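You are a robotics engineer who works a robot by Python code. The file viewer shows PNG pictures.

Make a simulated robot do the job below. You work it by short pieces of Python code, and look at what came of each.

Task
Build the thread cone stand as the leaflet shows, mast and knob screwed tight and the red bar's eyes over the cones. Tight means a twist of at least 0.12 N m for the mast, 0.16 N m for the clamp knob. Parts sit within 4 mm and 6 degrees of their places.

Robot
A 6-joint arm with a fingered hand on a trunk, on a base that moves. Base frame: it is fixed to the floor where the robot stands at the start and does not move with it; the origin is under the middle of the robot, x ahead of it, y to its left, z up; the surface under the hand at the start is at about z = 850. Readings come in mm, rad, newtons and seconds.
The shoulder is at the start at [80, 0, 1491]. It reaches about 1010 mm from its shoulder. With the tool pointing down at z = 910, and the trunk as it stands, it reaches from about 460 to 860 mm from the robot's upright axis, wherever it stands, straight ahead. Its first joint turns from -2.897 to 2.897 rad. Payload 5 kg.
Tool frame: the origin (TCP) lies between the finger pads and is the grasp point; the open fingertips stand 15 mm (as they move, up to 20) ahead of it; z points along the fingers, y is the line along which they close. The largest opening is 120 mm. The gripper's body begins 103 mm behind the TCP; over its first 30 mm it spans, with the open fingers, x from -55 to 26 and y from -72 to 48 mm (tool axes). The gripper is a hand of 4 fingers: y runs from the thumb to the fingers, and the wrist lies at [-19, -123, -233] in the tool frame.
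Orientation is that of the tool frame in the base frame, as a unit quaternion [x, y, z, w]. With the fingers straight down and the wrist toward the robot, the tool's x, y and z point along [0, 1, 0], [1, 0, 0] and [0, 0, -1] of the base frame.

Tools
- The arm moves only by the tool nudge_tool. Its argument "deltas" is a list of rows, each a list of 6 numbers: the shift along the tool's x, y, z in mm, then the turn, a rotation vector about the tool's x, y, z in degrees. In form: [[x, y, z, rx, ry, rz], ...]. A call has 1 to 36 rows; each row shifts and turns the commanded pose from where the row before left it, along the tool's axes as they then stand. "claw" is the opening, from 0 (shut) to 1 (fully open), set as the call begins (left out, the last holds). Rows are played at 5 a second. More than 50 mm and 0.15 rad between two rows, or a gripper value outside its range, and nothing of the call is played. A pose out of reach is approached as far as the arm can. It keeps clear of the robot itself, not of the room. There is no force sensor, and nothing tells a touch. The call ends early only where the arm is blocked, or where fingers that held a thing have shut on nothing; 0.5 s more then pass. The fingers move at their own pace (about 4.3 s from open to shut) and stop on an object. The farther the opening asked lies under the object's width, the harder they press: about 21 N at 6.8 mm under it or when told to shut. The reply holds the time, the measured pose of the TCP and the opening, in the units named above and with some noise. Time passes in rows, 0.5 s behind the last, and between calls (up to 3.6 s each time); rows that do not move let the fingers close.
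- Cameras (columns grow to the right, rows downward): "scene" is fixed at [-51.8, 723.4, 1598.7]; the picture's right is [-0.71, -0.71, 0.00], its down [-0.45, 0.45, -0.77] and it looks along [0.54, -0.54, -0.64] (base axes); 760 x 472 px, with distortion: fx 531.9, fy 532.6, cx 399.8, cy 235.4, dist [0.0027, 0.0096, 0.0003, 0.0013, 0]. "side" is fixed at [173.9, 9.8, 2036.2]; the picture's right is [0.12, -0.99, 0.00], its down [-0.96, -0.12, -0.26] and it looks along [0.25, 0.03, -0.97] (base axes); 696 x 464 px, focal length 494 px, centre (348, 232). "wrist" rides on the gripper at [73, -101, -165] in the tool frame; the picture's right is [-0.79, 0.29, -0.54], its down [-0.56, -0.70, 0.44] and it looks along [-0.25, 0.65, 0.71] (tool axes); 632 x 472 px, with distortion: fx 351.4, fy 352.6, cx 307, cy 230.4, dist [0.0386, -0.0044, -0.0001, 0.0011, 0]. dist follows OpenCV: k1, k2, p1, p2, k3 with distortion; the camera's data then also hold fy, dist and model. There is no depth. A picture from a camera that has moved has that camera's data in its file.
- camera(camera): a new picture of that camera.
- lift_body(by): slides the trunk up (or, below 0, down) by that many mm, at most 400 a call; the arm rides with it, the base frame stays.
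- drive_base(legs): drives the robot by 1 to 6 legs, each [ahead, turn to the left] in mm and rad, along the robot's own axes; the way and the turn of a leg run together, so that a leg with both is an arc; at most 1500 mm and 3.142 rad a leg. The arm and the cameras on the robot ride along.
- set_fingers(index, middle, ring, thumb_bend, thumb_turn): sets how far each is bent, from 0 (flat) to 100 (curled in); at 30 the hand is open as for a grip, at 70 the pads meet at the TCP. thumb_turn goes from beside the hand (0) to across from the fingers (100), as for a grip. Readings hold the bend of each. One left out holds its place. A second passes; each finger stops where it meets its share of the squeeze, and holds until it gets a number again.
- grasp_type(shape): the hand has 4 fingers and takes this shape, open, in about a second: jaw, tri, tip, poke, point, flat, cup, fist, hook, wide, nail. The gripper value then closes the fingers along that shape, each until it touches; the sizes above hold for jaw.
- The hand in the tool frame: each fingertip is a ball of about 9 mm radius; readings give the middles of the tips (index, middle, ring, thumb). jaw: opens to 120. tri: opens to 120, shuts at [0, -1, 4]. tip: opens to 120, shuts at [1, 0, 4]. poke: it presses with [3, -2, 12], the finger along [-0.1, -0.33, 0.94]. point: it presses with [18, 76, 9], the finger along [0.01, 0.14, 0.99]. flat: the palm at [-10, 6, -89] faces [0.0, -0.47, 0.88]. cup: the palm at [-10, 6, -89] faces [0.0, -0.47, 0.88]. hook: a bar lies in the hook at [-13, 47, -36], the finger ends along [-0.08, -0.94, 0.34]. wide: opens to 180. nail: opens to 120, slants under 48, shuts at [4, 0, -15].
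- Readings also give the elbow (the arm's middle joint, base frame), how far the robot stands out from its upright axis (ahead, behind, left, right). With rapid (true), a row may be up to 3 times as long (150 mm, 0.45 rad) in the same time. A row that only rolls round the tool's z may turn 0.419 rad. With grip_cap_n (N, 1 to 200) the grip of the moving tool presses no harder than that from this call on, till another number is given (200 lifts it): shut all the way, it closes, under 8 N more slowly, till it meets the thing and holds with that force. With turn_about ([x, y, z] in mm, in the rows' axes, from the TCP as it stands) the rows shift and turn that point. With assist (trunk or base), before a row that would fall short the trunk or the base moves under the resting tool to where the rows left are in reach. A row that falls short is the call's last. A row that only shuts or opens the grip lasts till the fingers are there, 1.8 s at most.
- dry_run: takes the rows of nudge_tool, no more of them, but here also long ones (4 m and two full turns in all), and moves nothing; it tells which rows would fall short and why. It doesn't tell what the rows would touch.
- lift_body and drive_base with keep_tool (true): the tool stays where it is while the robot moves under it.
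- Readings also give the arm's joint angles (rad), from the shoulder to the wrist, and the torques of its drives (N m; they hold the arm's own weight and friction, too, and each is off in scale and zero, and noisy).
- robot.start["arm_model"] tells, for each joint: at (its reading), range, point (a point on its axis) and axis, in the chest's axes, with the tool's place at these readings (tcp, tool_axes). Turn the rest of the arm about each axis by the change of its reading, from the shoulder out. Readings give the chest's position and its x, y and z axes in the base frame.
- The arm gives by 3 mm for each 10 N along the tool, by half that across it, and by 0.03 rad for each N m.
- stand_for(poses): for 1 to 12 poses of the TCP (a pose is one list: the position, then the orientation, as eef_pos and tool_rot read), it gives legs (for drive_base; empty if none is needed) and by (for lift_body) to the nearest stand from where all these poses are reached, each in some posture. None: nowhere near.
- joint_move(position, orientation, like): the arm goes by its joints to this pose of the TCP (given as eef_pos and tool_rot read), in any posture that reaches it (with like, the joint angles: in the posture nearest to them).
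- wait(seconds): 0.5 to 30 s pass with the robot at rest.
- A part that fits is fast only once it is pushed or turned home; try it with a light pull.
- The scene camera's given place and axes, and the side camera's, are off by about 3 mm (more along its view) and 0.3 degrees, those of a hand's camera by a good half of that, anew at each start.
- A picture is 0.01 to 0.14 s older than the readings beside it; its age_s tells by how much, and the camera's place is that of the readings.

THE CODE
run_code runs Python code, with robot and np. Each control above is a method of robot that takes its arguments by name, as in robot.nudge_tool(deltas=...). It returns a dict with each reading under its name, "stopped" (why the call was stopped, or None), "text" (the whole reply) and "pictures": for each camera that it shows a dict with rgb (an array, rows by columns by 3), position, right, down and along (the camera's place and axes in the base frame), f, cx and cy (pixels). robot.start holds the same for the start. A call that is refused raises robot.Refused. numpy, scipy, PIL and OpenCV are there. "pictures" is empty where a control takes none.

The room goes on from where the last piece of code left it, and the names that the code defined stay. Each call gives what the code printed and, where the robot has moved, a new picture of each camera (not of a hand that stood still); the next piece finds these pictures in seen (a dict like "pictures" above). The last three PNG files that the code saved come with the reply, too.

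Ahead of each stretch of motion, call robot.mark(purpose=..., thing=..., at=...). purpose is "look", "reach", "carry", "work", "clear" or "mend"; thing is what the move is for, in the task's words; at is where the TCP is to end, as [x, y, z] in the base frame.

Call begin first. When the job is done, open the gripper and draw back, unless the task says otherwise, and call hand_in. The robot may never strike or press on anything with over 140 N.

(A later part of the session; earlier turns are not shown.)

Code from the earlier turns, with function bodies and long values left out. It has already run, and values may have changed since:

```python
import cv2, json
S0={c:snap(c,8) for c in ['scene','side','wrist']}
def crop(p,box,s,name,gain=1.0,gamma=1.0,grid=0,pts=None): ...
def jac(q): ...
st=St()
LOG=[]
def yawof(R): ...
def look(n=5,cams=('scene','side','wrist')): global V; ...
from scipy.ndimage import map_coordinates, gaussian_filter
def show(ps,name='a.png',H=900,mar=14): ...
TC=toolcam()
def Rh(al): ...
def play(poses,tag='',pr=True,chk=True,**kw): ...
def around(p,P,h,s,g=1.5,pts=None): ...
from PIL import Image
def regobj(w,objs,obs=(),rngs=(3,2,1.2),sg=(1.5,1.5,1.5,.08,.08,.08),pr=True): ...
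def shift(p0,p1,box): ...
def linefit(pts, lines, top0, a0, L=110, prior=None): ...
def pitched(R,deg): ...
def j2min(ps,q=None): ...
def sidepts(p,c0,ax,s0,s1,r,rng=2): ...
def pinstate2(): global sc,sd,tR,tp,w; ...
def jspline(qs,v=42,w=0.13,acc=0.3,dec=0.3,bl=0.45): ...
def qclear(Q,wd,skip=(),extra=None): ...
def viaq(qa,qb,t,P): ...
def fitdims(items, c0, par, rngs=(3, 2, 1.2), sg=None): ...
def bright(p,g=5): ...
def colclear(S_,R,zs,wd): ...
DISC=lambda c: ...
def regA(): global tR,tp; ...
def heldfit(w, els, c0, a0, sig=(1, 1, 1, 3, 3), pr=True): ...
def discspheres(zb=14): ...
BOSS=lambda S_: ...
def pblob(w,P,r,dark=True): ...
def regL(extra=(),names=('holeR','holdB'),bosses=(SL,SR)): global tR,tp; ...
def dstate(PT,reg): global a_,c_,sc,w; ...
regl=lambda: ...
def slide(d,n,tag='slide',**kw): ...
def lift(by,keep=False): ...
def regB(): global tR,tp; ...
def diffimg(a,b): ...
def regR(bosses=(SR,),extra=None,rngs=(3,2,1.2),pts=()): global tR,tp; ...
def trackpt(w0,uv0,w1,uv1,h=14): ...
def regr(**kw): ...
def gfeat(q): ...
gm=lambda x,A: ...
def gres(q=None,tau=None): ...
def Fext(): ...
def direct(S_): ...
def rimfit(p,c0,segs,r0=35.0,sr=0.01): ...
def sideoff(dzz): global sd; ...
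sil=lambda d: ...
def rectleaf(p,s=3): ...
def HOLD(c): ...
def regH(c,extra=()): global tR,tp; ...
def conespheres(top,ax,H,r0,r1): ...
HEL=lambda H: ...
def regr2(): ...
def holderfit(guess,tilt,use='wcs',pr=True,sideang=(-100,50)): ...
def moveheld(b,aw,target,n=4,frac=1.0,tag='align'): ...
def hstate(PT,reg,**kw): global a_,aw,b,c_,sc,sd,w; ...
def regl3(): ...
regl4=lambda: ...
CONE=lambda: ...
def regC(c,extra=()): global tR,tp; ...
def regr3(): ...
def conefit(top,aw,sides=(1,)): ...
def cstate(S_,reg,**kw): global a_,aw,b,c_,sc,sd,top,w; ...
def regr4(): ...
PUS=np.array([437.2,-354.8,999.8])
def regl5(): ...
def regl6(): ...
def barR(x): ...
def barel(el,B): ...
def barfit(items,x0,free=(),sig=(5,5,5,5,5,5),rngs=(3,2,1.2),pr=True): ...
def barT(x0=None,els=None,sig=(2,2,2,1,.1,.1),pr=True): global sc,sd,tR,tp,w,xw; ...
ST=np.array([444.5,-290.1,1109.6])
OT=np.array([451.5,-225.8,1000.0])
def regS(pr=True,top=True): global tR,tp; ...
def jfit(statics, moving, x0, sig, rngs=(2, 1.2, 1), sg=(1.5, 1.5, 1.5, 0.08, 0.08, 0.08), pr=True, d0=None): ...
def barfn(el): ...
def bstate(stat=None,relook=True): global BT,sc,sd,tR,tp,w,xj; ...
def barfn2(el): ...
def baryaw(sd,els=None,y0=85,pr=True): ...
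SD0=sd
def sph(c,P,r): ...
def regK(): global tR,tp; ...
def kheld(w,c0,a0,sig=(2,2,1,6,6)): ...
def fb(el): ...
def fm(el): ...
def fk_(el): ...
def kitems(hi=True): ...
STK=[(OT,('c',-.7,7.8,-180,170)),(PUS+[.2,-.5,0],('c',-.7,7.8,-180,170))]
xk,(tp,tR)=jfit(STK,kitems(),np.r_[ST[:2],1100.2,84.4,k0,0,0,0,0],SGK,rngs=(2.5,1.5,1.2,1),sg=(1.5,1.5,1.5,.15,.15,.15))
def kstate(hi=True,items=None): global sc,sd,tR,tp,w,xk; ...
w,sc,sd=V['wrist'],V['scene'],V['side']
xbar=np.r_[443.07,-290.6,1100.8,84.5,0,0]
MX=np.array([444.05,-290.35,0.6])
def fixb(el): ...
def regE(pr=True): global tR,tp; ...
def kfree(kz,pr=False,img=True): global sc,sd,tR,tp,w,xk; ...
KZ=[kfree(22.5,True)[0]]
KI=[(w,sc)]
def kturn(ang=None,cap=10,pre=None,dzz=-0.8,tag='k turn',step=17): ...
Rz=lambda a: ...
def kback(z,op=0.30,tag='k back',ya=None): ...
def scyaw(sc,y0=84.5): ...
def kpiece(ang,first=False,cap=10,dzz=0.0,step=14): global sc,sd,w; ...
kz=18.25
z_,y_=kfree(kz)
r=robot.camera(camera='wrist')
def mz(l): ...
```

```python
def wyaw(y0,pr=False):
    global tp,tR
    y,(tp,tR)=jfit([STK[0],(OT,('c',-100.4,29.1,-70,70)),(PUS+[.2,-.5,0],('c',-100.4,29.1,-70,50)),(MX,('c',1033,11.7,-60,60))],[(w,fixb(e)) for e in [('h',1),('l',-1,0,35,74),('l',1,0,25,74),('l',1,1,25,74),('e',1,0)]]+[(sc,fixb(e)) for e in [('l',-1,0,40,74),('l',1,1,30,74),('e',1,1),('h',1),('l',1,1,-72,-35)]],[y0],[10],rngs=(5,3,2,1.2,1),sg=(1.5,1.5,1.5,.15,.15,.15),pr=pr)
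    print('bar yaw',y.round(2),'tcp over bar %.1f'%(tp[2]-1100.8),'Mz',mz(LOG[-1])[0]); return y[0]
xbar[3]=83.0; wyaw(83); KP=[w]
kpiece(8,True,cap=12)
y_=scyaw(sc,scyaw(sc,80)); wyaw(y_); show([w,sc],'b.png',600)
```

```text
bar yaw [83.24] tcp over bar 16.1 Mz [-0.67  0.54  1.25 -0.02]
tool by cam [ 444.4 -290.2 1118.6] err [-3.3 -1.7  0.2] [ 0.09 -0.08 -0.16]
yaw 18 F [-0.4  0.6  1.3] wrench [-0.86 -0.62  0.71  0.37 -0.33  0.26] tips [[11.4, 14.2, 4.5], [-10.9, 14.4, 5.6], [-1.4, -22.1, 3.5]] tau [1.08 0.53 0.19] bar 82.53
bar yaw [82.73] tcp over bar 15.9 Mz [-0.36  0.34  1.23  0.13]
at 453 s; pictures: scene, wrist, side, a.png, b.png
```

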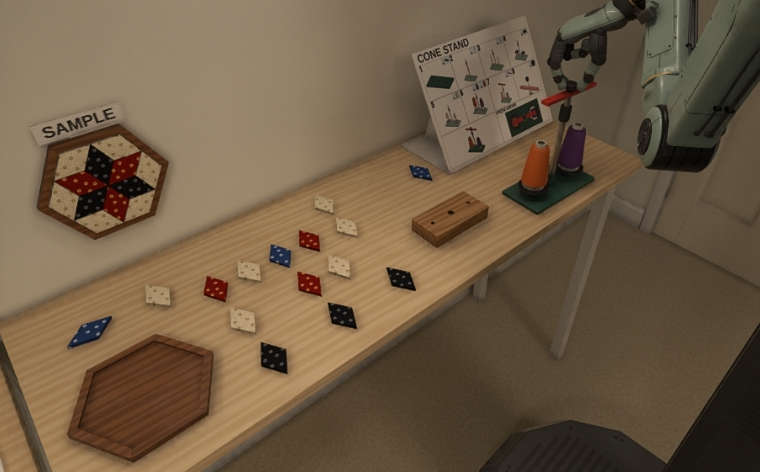

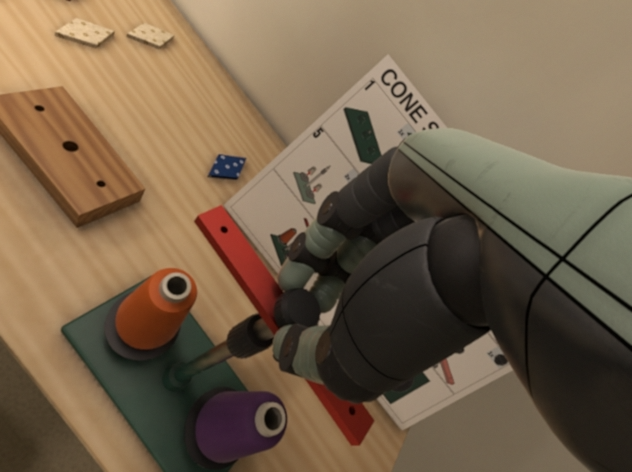

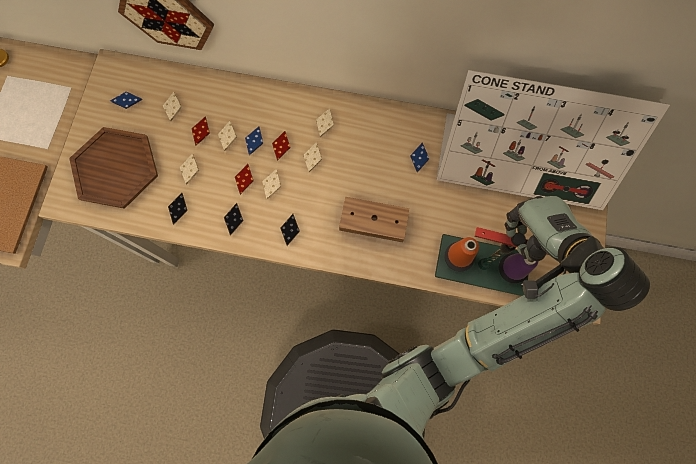

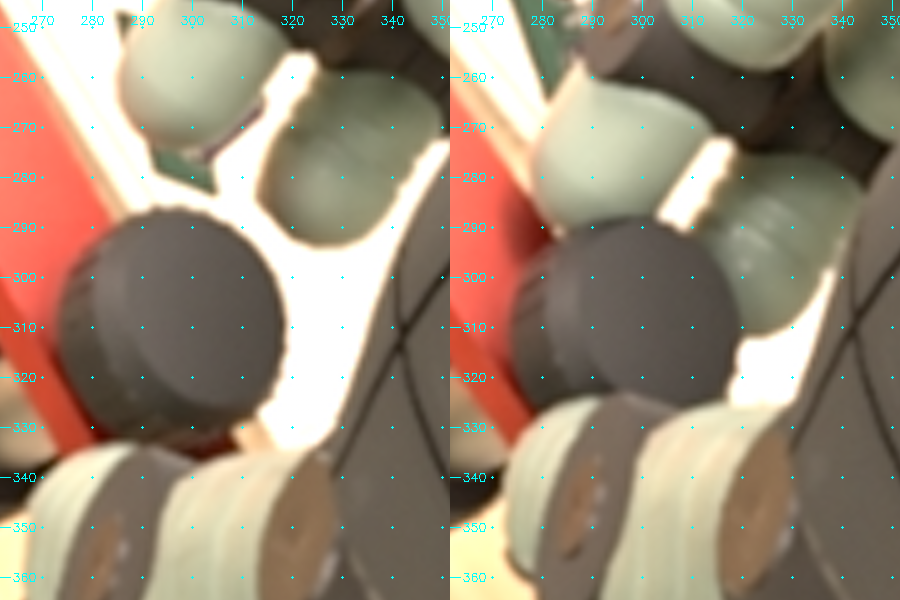

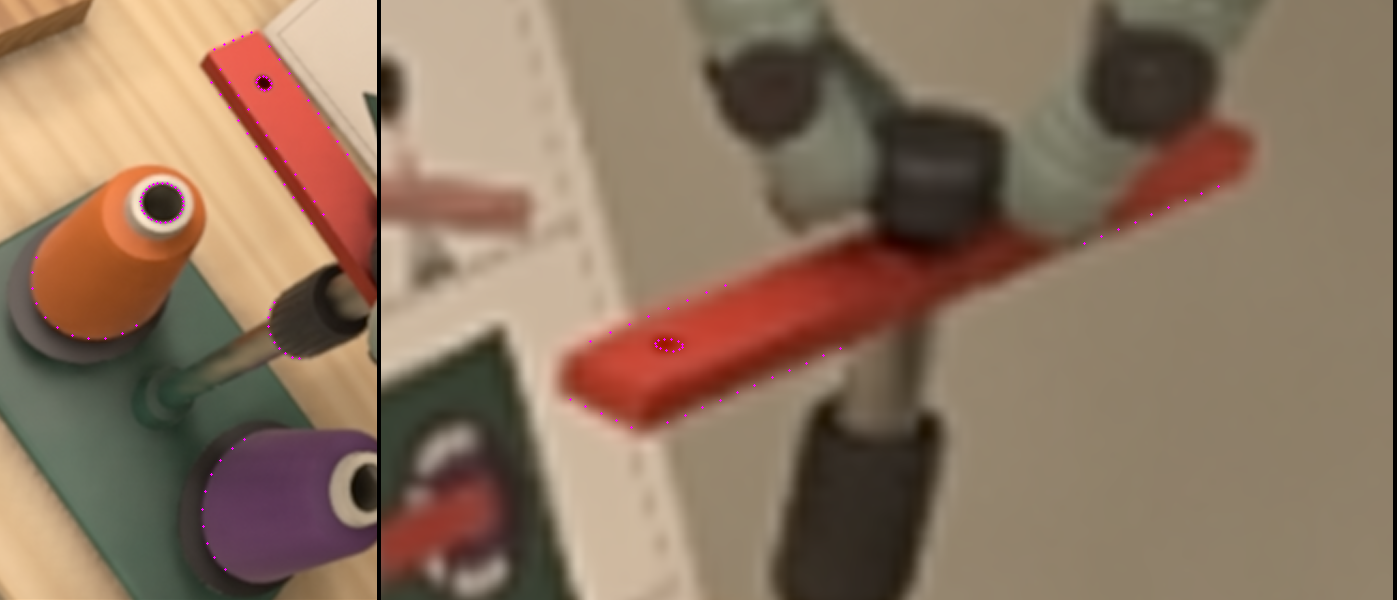

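```python
kpiece(7)
y_=scyaw(sc,scyaw(sc,81)); wyaw(y_)
```

```text
tool by cam [ 445.4 -290.5 1116.8] err [-2.3 -2.  -1.6] [ 0.13 -0.08  0.01]
yaw 11 F [ 0.5 -1.1 -2.6] wrench [-0.66  0.02 -2.72 -0.34 -0.34 -0.09] tips [[11.9, 14.1, 3.8], [-10.9, 14.4, 5.6], [-1.9, -22.0, 3.2]] tau [1.74 0.43 0.32] bar 82.29
bar yaw [82.35] tcp over bar 15.9 Mz [ 0.54 -1.34 -2.63  0.12]
at 453 s; pictures: scene, wrist, side, a.png
```

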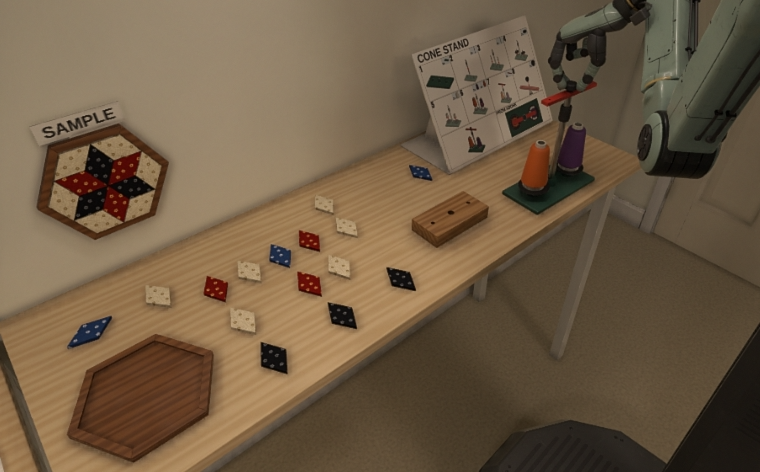

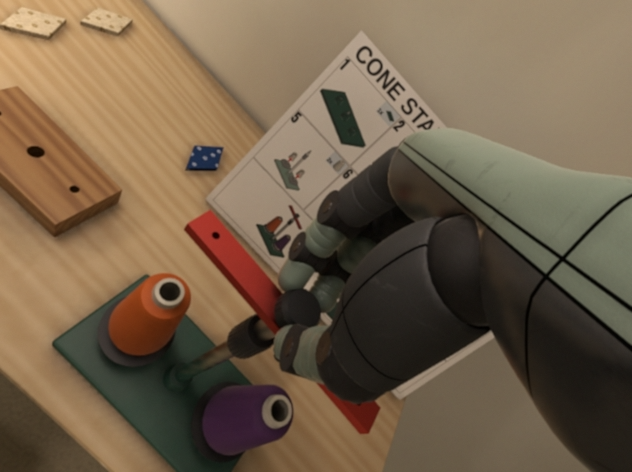

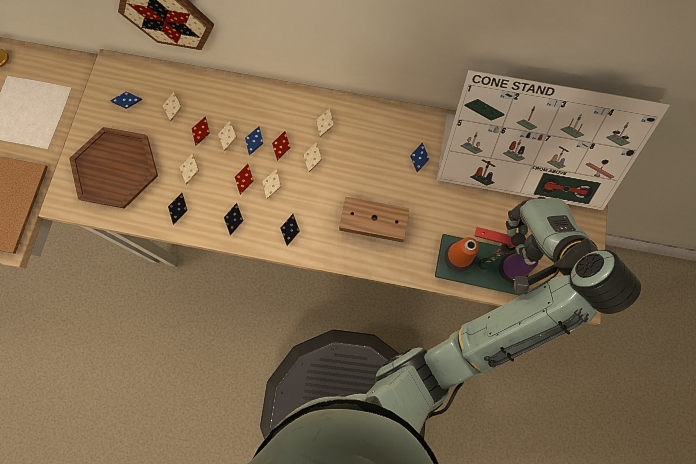

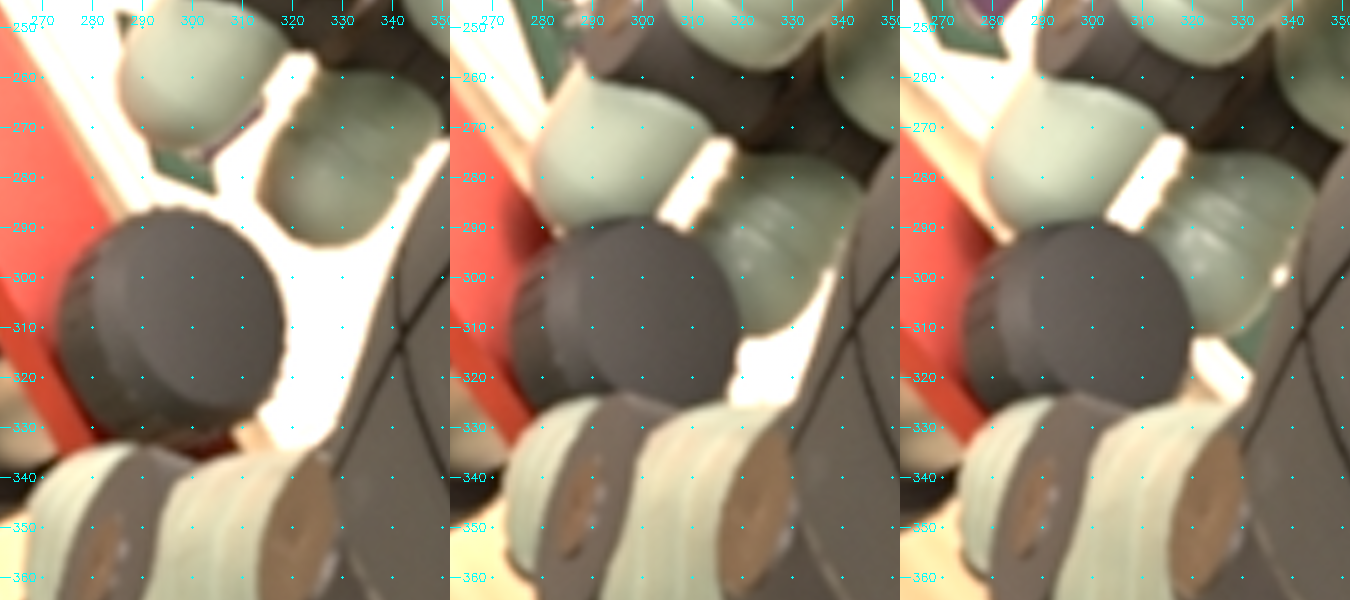

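```python
look(40,('wrist',)); KP[-1]=V['wrist']
KH3=[(6,('c',0,11,-70,30)),(2,('c',-1.0,12.2,150,215)),(2,('c',-2,13,235,265)),(2,('c',-10,13,-85,-25))]
def unwrap(p,c0=(1,-1,-2.5)):
    c,a=heldfit(p,KH3,np.array(c0,float),np.array([0,0,-1.]),sig=(2,2,.05,.05,.05),pr=False)
    az=np.degrees(np.arctan2(TC.t[1],TC.t[0])); th=np.radians(az+np.arange(-10,100,0.25))
    prof=[(r,0) for r in np.arange(3,11,.1)]+[(11+t,t) for t in np.arange(0,2,.07)]+[(13,z) for z in np.arange(2,10,.1)]
    P=np.array([[c+[r*np.cos(t),r*np.sin(t),z] for t in th] for r,z in prof]); uv=TC.proj(P.reshape(-1,3)).reshape(len(prof),len(th),2)
    I=map_coordinates(p['rgbf'].sum(2),[uv[...,1],uv[...,0]],order=3); I=np.log(np.clip(I,5,None)); return I-gaussian_filter(I,(1,25)),c
U=[unwrap(p) for p in KP]; print([u[1].round(2) for u in U])
im=np.vstack([np.pad(np.clip(128+u[0]*900,0,255),((0,4),(0,0))) for u in U]).astype(np.uint8)
Image.fromarray(cv2.resize(im,None,fx=2.5,fy=2,interpolation=cv2.INTER_CUBIC)).save('a.png')
```

```text
tool by cam [ 445.4 -290.5 1116.8] err [-2.3 -2.  -1.6] [ 0.13 -0.08  0.01]
[array([ 1.23, -1.09, -2.5 ]), array([ 0.33, -1.53, -2.5 ]), array([ 0.13, -1.48, -2.5 ])]
at 453 s; pictures: a.png
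```

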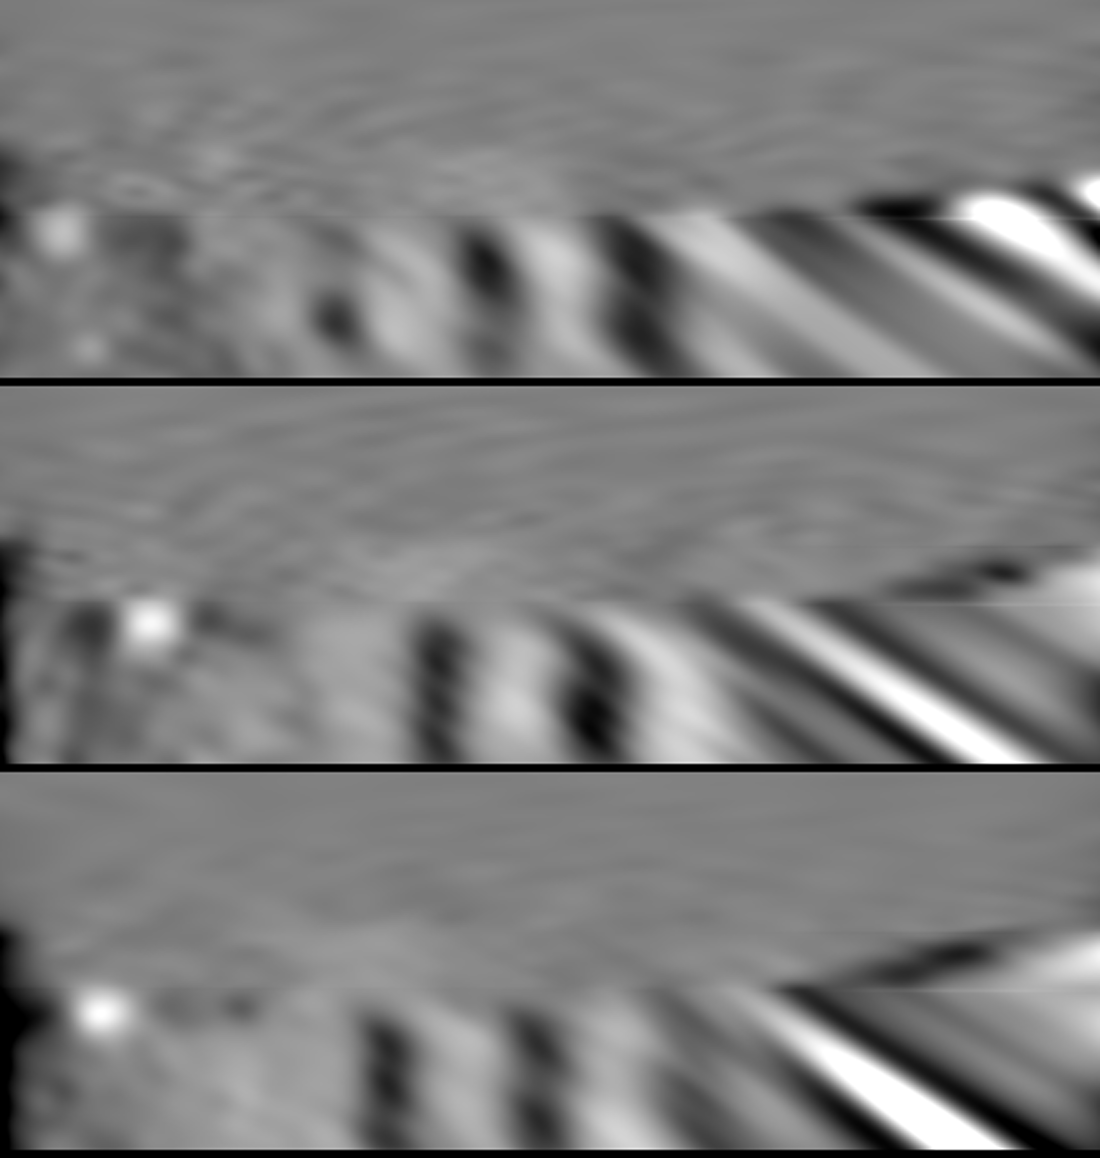

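```python
def ribs(p):
    I,c=unwrap(p); row=I[120:175,120:250].mean(0); t=np.arange(120,250)*.25-10
    z=(row*np.hanning(len(row))*np.exp(2j*np.pi*t/15)).sum(); return (np.degrees(np.angle(-z))/360*15)%15,abs(z)
def showU(n=4):
    im=np.vstack([np.pad(np.clip(128+unwrap(p)[0][70:]*900,0,255),((0,4),(0,0))) for p in KP[-n:]]).astype(np.uint8)
    Image.fromarray(cv2.resize(im,None,fx=2.5,fy=2,interpolation=cv2.INTER_CUBIC)).save('b.png')
print([np.round(ribs(p),2) for p in KP])
R0_=st.R.copy()
play([(st.p,R0_),(st.p,R0_)]+[(st.p,Rz(-a)@R0_) for a in (3,7,10)],'k piece',claw=0,grip_cap_n=200)
def kread():
    global w,sc,sd
    look(30); w,sc,sd=V['wrist'],V['scene'],V['side']; KP.append(w)
    y_=scyaw(sc,scyaw(sc,xbar[3])); xbar[3]=wyaw(y_); print('scene',round(y_,2),'ribs',np.round(ribs(w),2),'hand yaw',round(yawof(tR),2))
    Image.fromarray(np.hstack([crop(p,(262,245,352,365),5,None,2.5,.8,10) for p in KP[-4:]])).save('a.png'); showU()
kread()
```

```text
[array([8.61, 1.97]), array([3.68, 2.3 ]), array([13.63,  2.03])]
k piece t 454.4 stop: None | cmd [ 447.7 -288.5 1118.4] yaw 1.0 err [-0.6 -1.1 -1.1] rot [ 0.   -0.16 -0.03] w 14.0 ch 1556.7
    tips [[11.7, 13.2, 3.9], [-12.5, 13.2, 5.2], [-33.7, -5.1, -78.1], [-2.2, -21.0, 2.7]] bend [68.0, 67.0, 100.0, 62.0, 100.0] tau [0.28, 11.47, 0.04, 9.43, 1.22, 0.77, 0.22]
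tool by cam [ 444.3 -290.2 1116.9] err [-3.4 -1.7 -1.5] [ 0.13 -0.15 -0.05]
bar yaw [81.84] tcp over bar 15.3 Mz [-0.53 -0.19  0.63  0.13]
scene 81.67 ribs [7.02 1.93] hand yaw 1.14
at 454 s; pictures: scene, wrist, side, a.png, b.png
```

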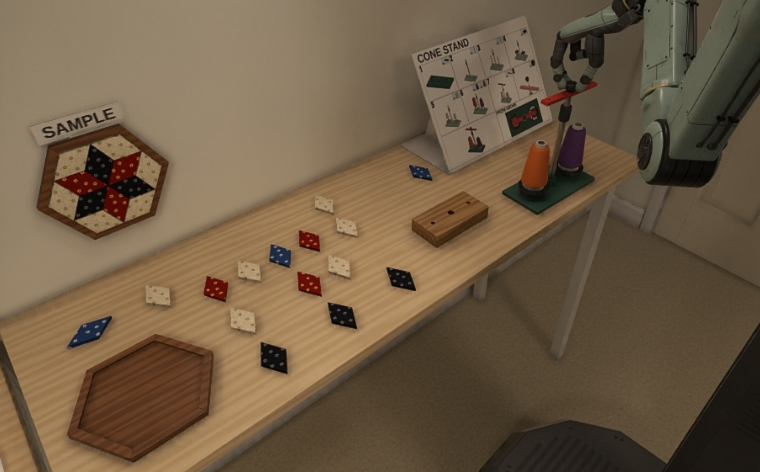

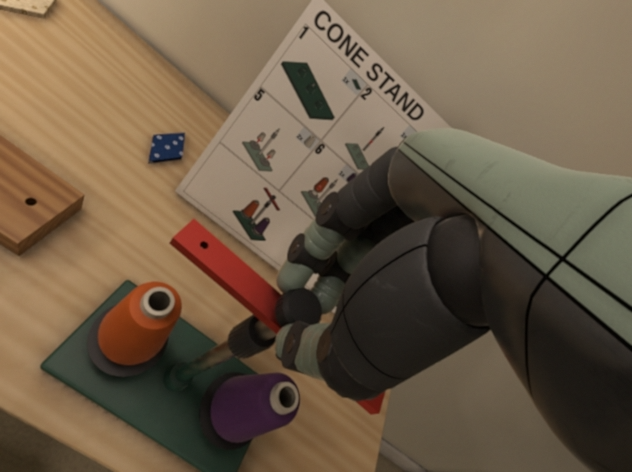

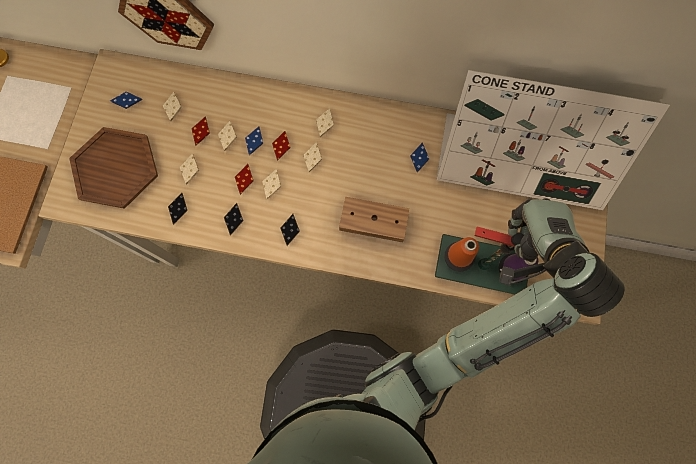

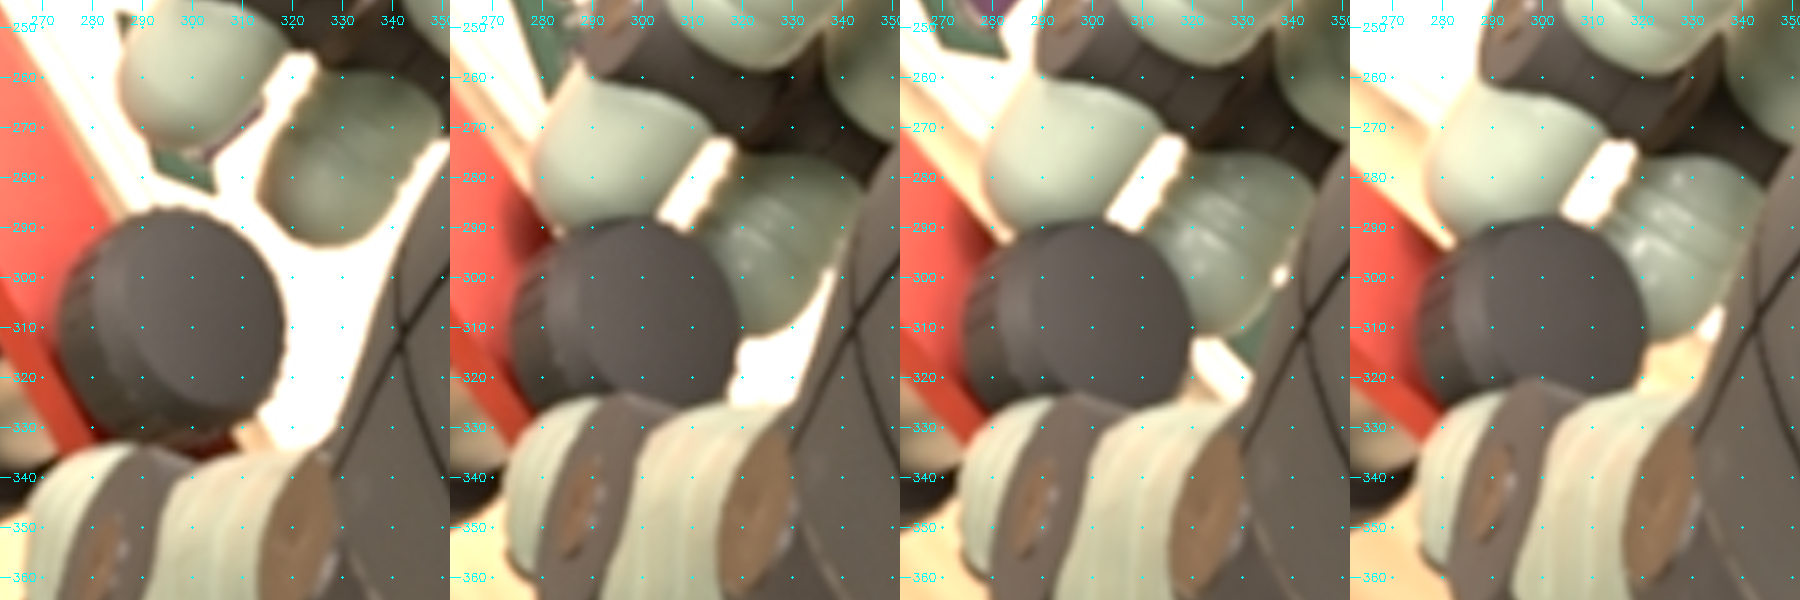

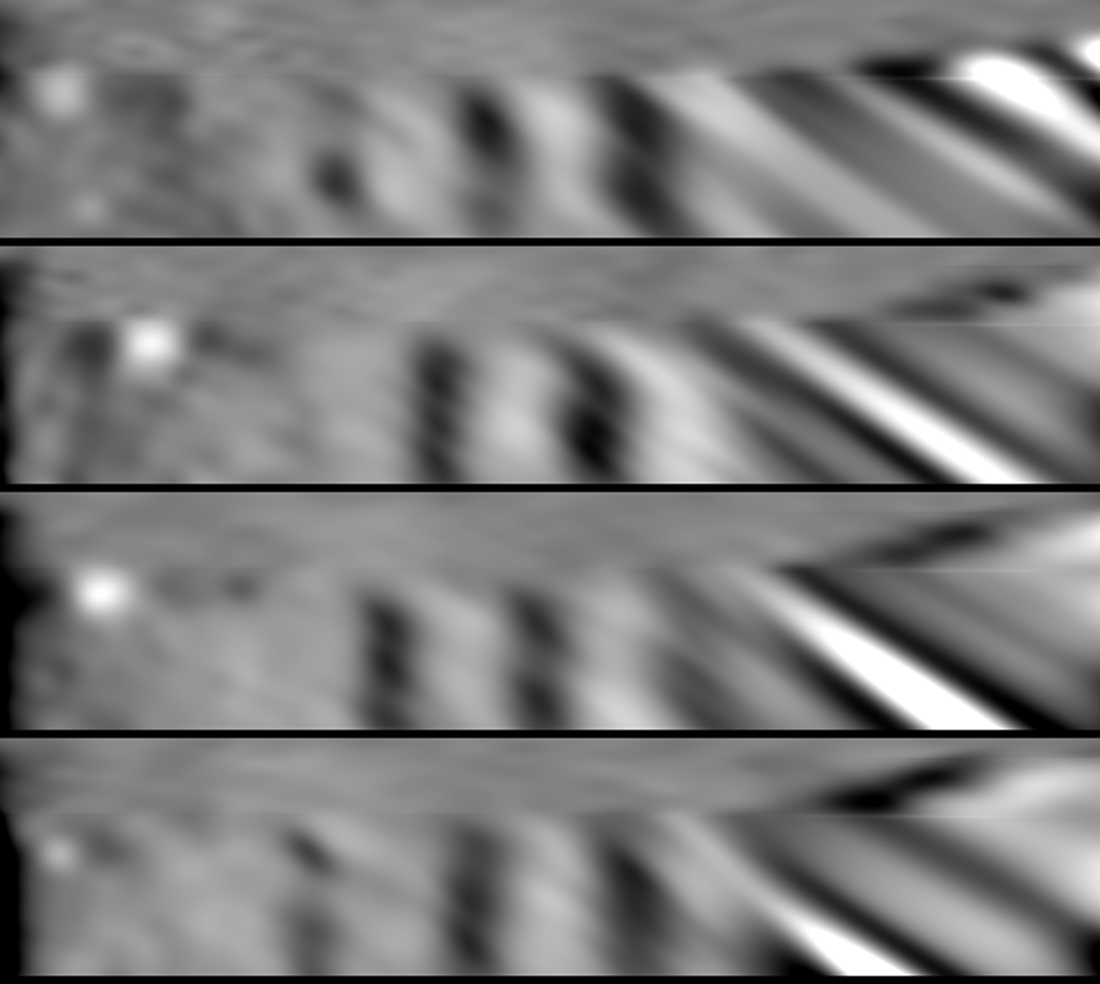

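```python
R0_=st.R.copy()
play([(st.p,Rz(-a)@R0_) for a in (4,10,16)],'k piece'); kread()
```

```text
k piece t 455.4 stop: None | cmd [ 447.7 -288.5 1118.4] yaw -15.0 err [-0.6 -0.9 -1.4] rot [ 0.3  -0.2  -0.11] w 13.9 ch 1556.7
    tips [[11.5, 12.5, 4.6], [-12.5, 13.2, 5.2], [-33.7, -5.1, -78.1], [-3.2, -20.6, 2.9]] bend [68.0, 68.0, 100.0, 63.0, 100.0] tau [-0.51, 10.12, -0.13, 9.38, 1.22, 0.62, 0.44]
tool by cam [ 444.3 -289.5 1116.4] err [-3.4 -1.  -2. ] [ 0.31 -0.11 -0.12]
bar yaw [81.06] tcp over bar 14.8 Mz [-0.96 -2.3   0.95  0.29]
scene 81.04 ribs [5.23 1.88] hand yaw -14.87
at 455 s; pictures: scene, wrist, side, a.png, b.png
```

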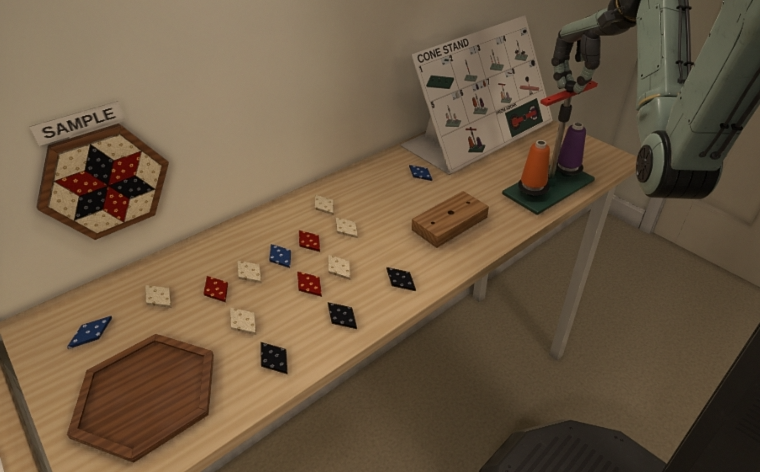

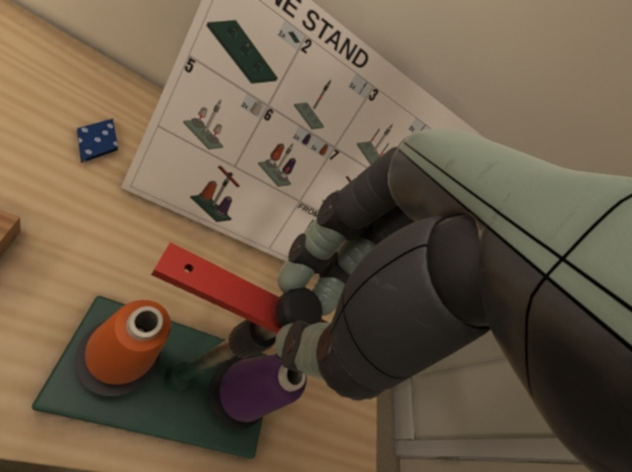

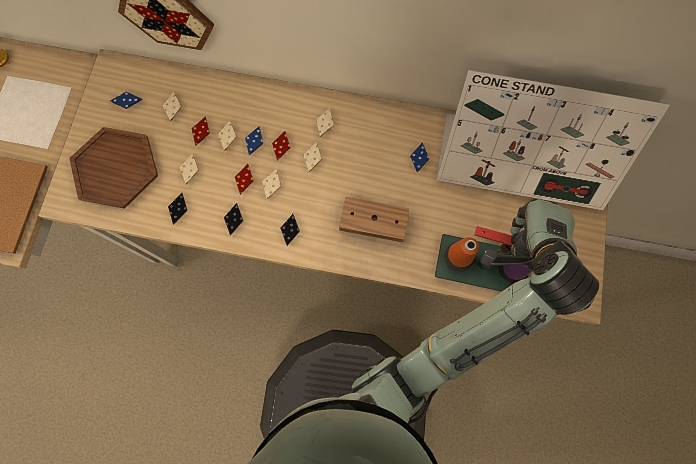

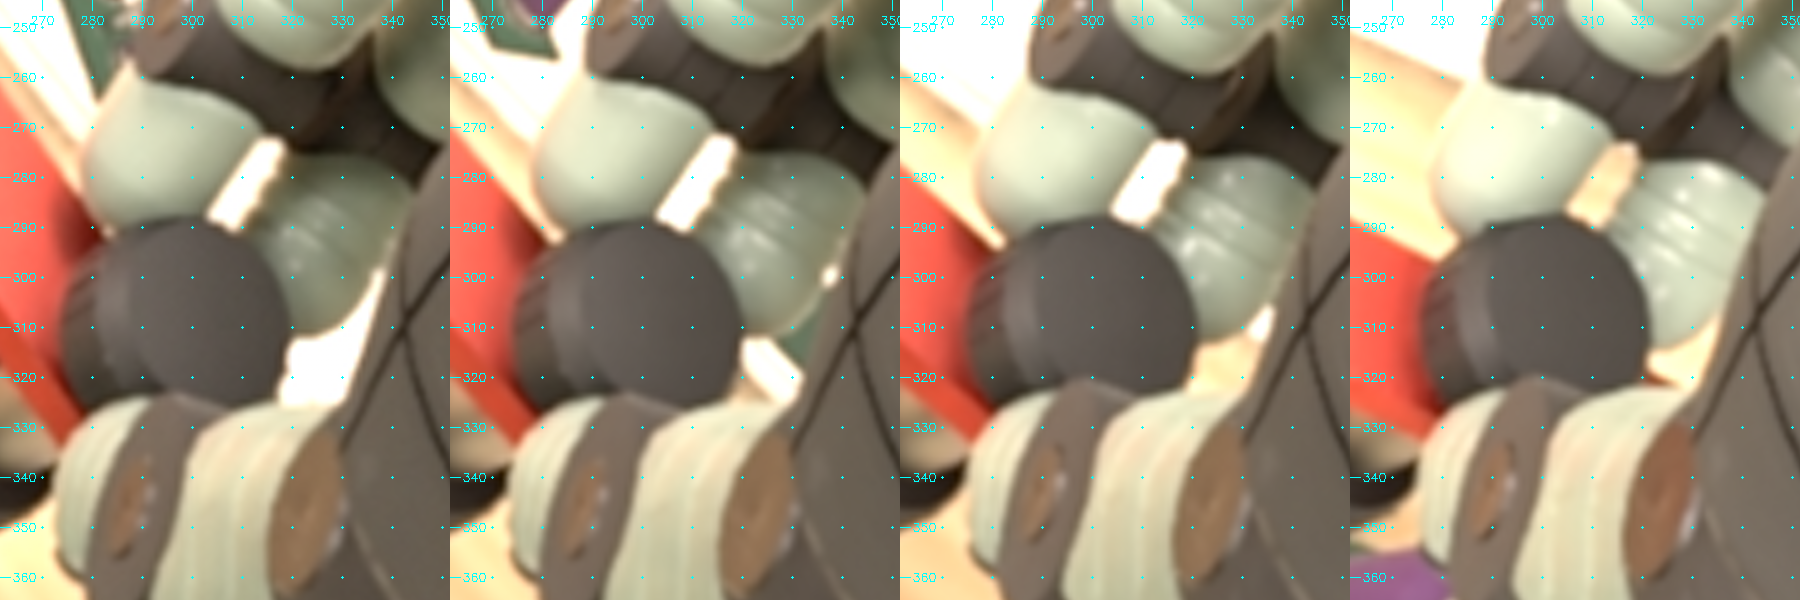

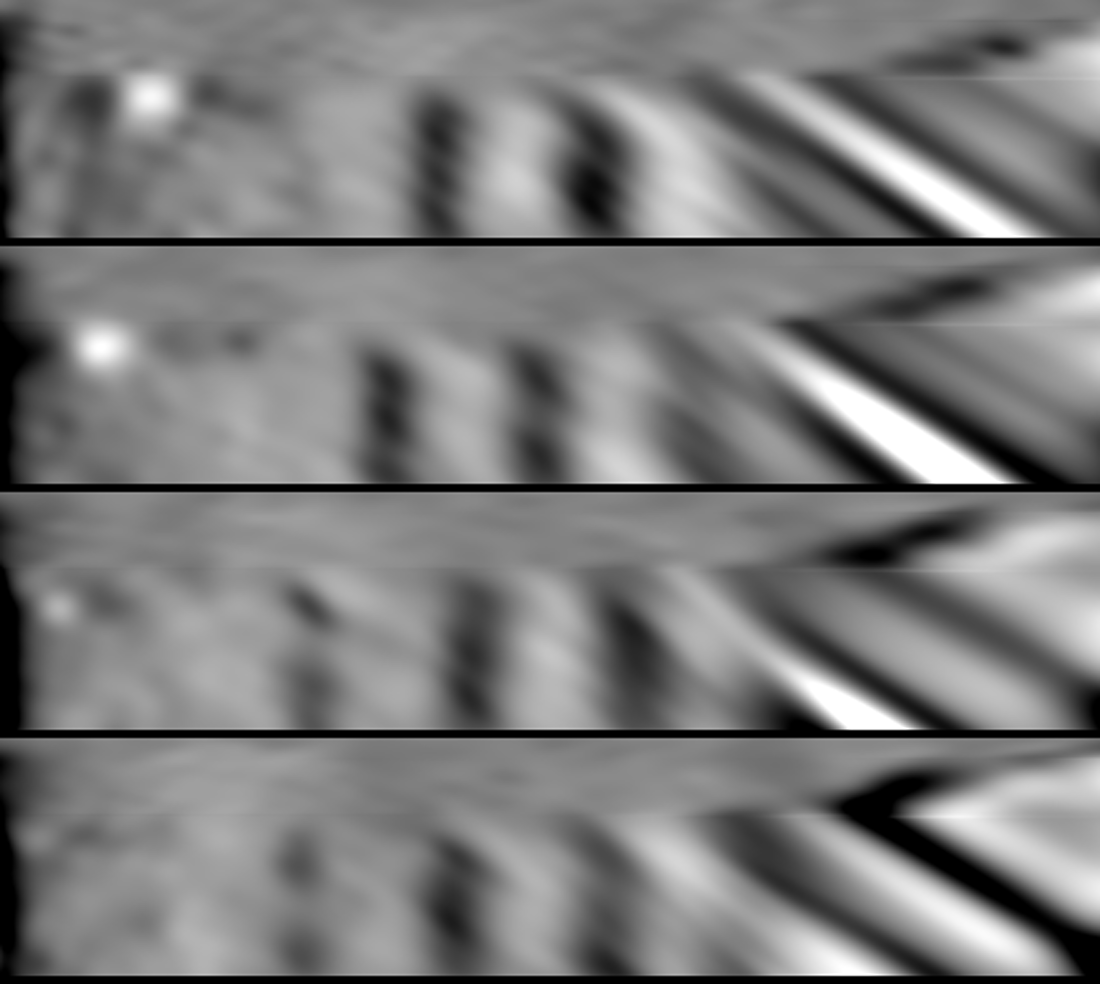

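```python
import inspect
look(20)
for k in ['wrist','scene','side']:
    im=V[k]['rgb']
    Image.fromarray(np.clip(im,0,255).astype(np.uint8)).resize((im.shape[1]*2,im.shape[0]*2),Image.LANCZOS).save(f'{k}.png')
print(st.r['text'])
for l in LOG[-14:]:
    print({k:(v if k!='r' else None) for k,v in l.items() if k in ('tag',)}, l['r']['clock'], mz(l))
```

```text
tool by cam [ 444.3 -289.5 1116.4] err [-3.4 -1.  -2. ] [ 0.31 -0.11 -0.12]
clock: 455.4
eef_pos: [447.1, -289.4, 1117.0]
tool_rot: [0.794, 0.608, 0.003, -0.001]
gripper_width: 13.9
shape: tri
bend: [68.0, 68.0, 100.0, 63.0, 100.0]
fingertips: [[11.5, 12.5, 4.6], [-12.5, 13.2, 5.2], [-33.7, -5.1, -78.1], [-3.2, -20.6, 2.9]]
joint angles: [0.853, 0.115, 0.0, 2.168, 0.349, -1.716, -0.436]
joint torques: [-0.51, 10.12, -0.13, 9.38, 1.22, 0.62, 0.44]
elbow: [137.7, -65.5, 1156.5]
joints allow a turn about the tool's z of: [1.571, -0.698]
trunk travel left (down, up): [-836.0, 4.0]
robot x, y, heading: [0.3, -2.8, 0.004]
stands out: [505.0, 296.0, 338.0, 355.0]
chest position: [-0.3, -1.3, 1556.7]
chest axes: [[1.0, -0.0001, -0.0001], [0.0001, 1.0, 0.0001], [0.0001, -0.0001, 1.0]]
{'tag': 'k turn'} 422.2 (array([-1.14, -0.13,  0.47, -0.05]), 0.045)
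{'tag': 'k back'} 425.6 (array([-0.16,  0.18,  0.34,  0.  ]), 0.043)
{'tag': 'k turn'} 429.3 (array([-2.05, -1.09,  3.16,  0.06]), 0.045)
{'tag': 'k back'} 432.8 (array([-0.02,  0.48,  0.24,  0.01]), 0.043)
{'tag': 'k turn'} 436.5 (array([ 0.98, -1.27,  0.33, -0.06]), 0.045)
{'tag': 'k back'} 440.0 (array([-0.73,  0.26,  0.69,  0.  ]), 0.043)
{'tag': 'k piece'} 443.3 (array([ 0.24, -0.56, -0.77,  0.03]), 0.044)
{'tag': 'k piece'} 444.7 (array([ 0.61, -1.24, -3.22, -0.  ]), 0.045)
{'tag': 'k piece'} 446.0 (array([ 1.2 , -0.99, -2.19, -0.01]), 0.045)
{'tag': 'k back'} 450.1 (array([-0.67,  0.54,  1.25, -0.02]), 0.043)
{'tag': 'k piece'} 452.6 (array([-0.36,  0.34,  1.23,  0.13]), 0.043)
{'tag': 'k piece'} 453.2 (array([ 0.54, -1.34, -2.63,  0.12]), 0.043)
{'tag': 'k piece'} 454.4 (array([-0.53, -0.19,  0.63,  0.13]), 0.044)
{'tag': 'k piece'} 455.4 (array([-0.96, -2.3 ,  0.95,  0.29]), 0.044)
at 455 s; pictures: wrist.png, scene.png, side.png
```

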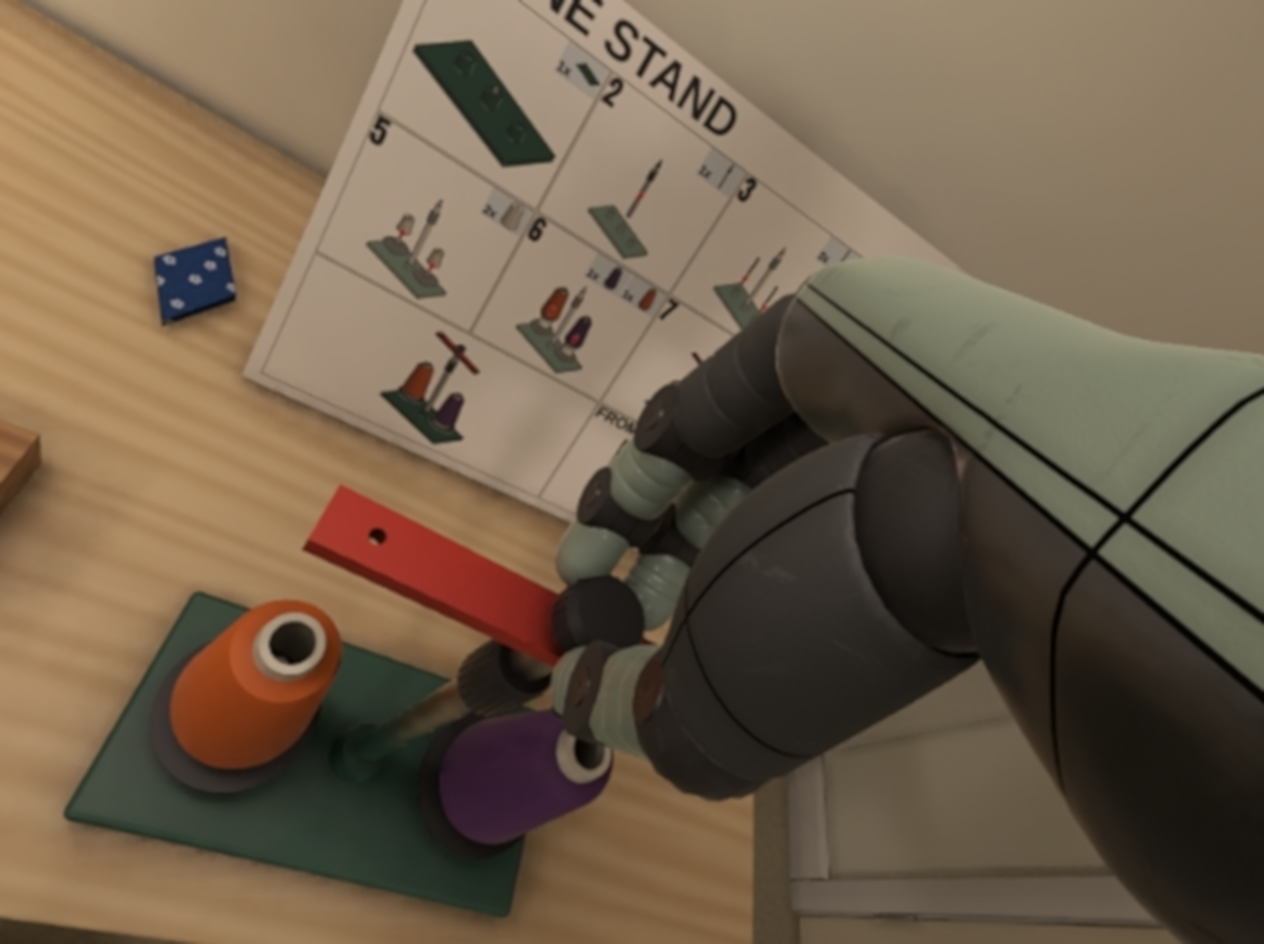

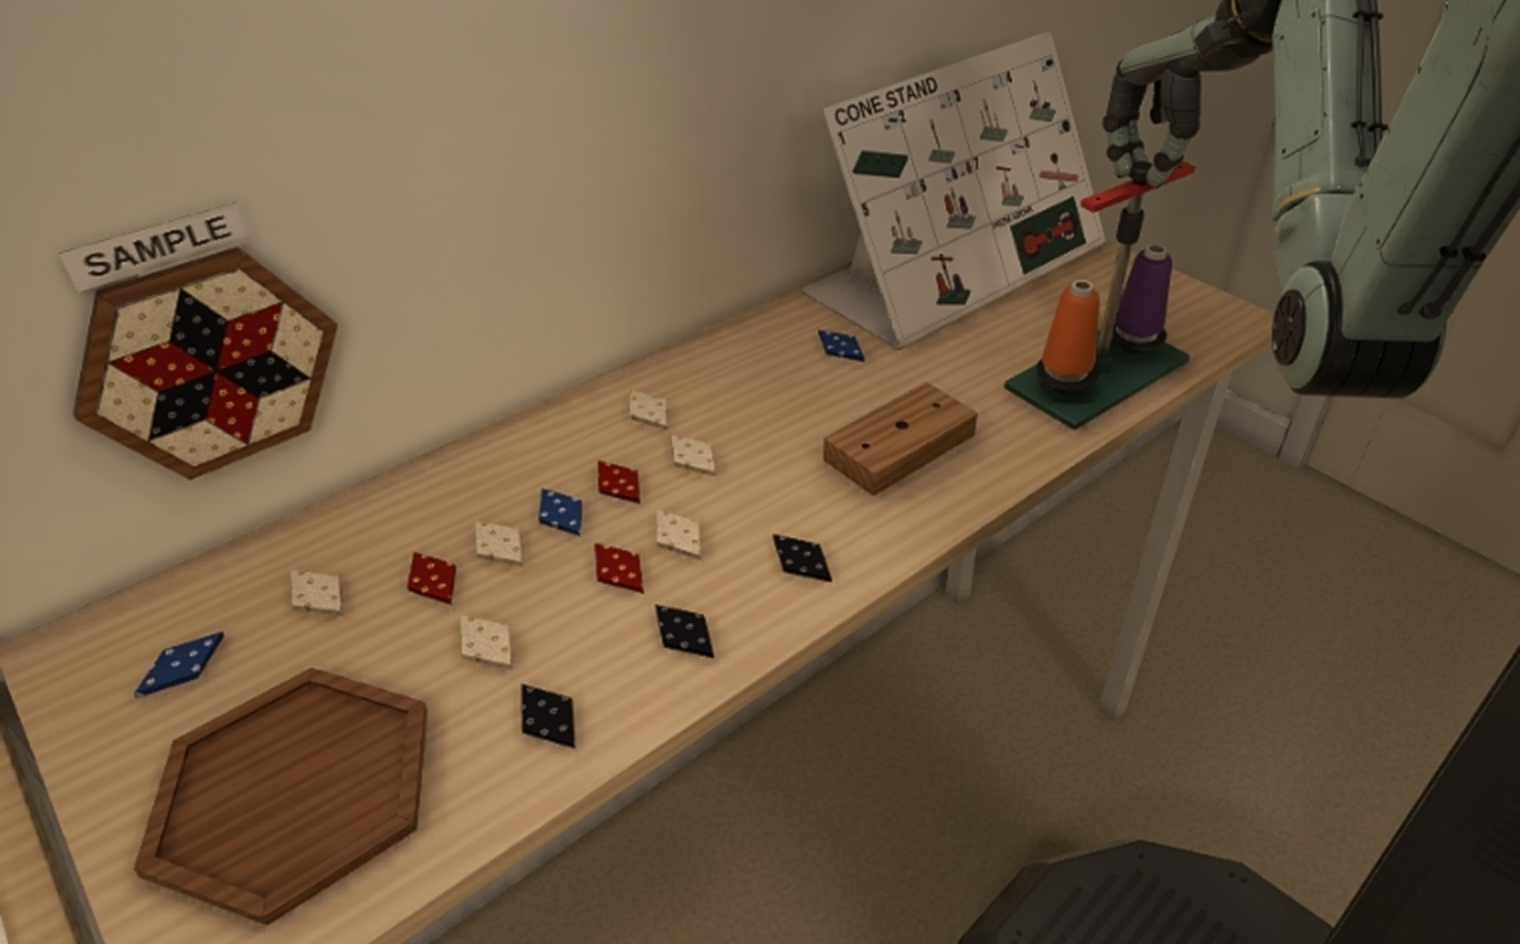

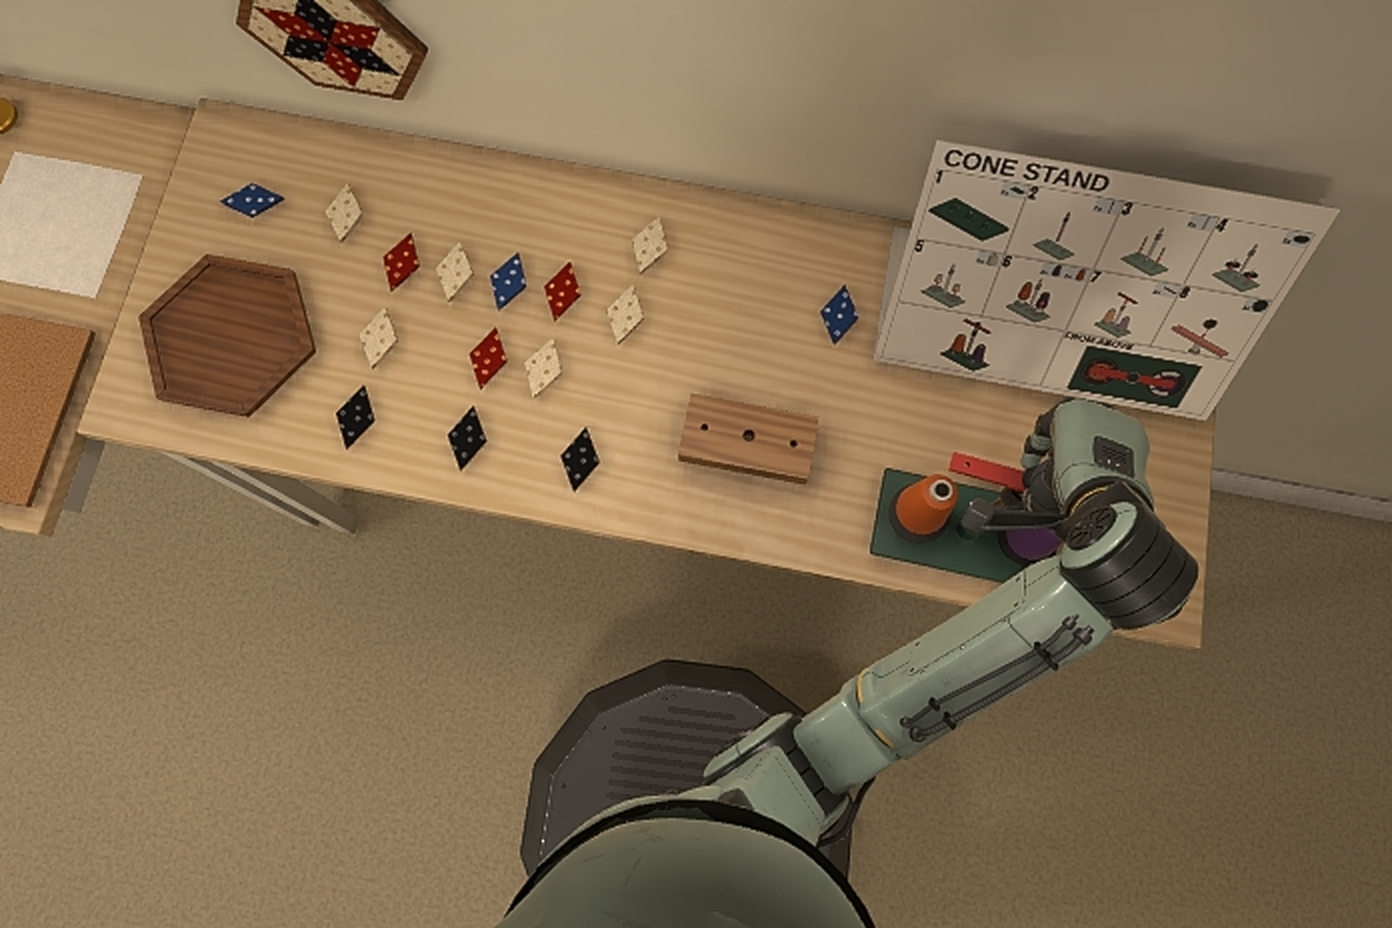

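```python
a=SD0['rgbf'] if 'rgbf' in SD0 else SD0['rgb'].astype(float); b=V['side']['rgbf']
box=(425,220,525,300)
A=crop({'rgb':a},box,6,None,1.3,.8); B=crop({'rgb':b},box,6,None,1.3,.8)
Dd=crop({'rgb':np.clip(128+3*(b-a),0,255)},box,6,None)
Image.fromarray(np.hstack([A,B,Dd])).save('a.png')
a=S0['scene']['rgbf'] if 'rgbf' in S0['scene'] else S0['scene']['rgb'].astype(float); b=V['scene']['rgbf']
box=(495,150,605,220)
A=crop({'rgb':a},box,6,None,1.6,.8); B=crop({'rgb':b},box,6,None,1.6,.8)
Dd=crop({'rgb':np.clip(128+3*(b-a),0,255)},box,6,None)
Image.fromarray(np.hstack([A,B,Dd])).save('b.png')
```

```text
at 455 s; pictures: a.png, b.png
```

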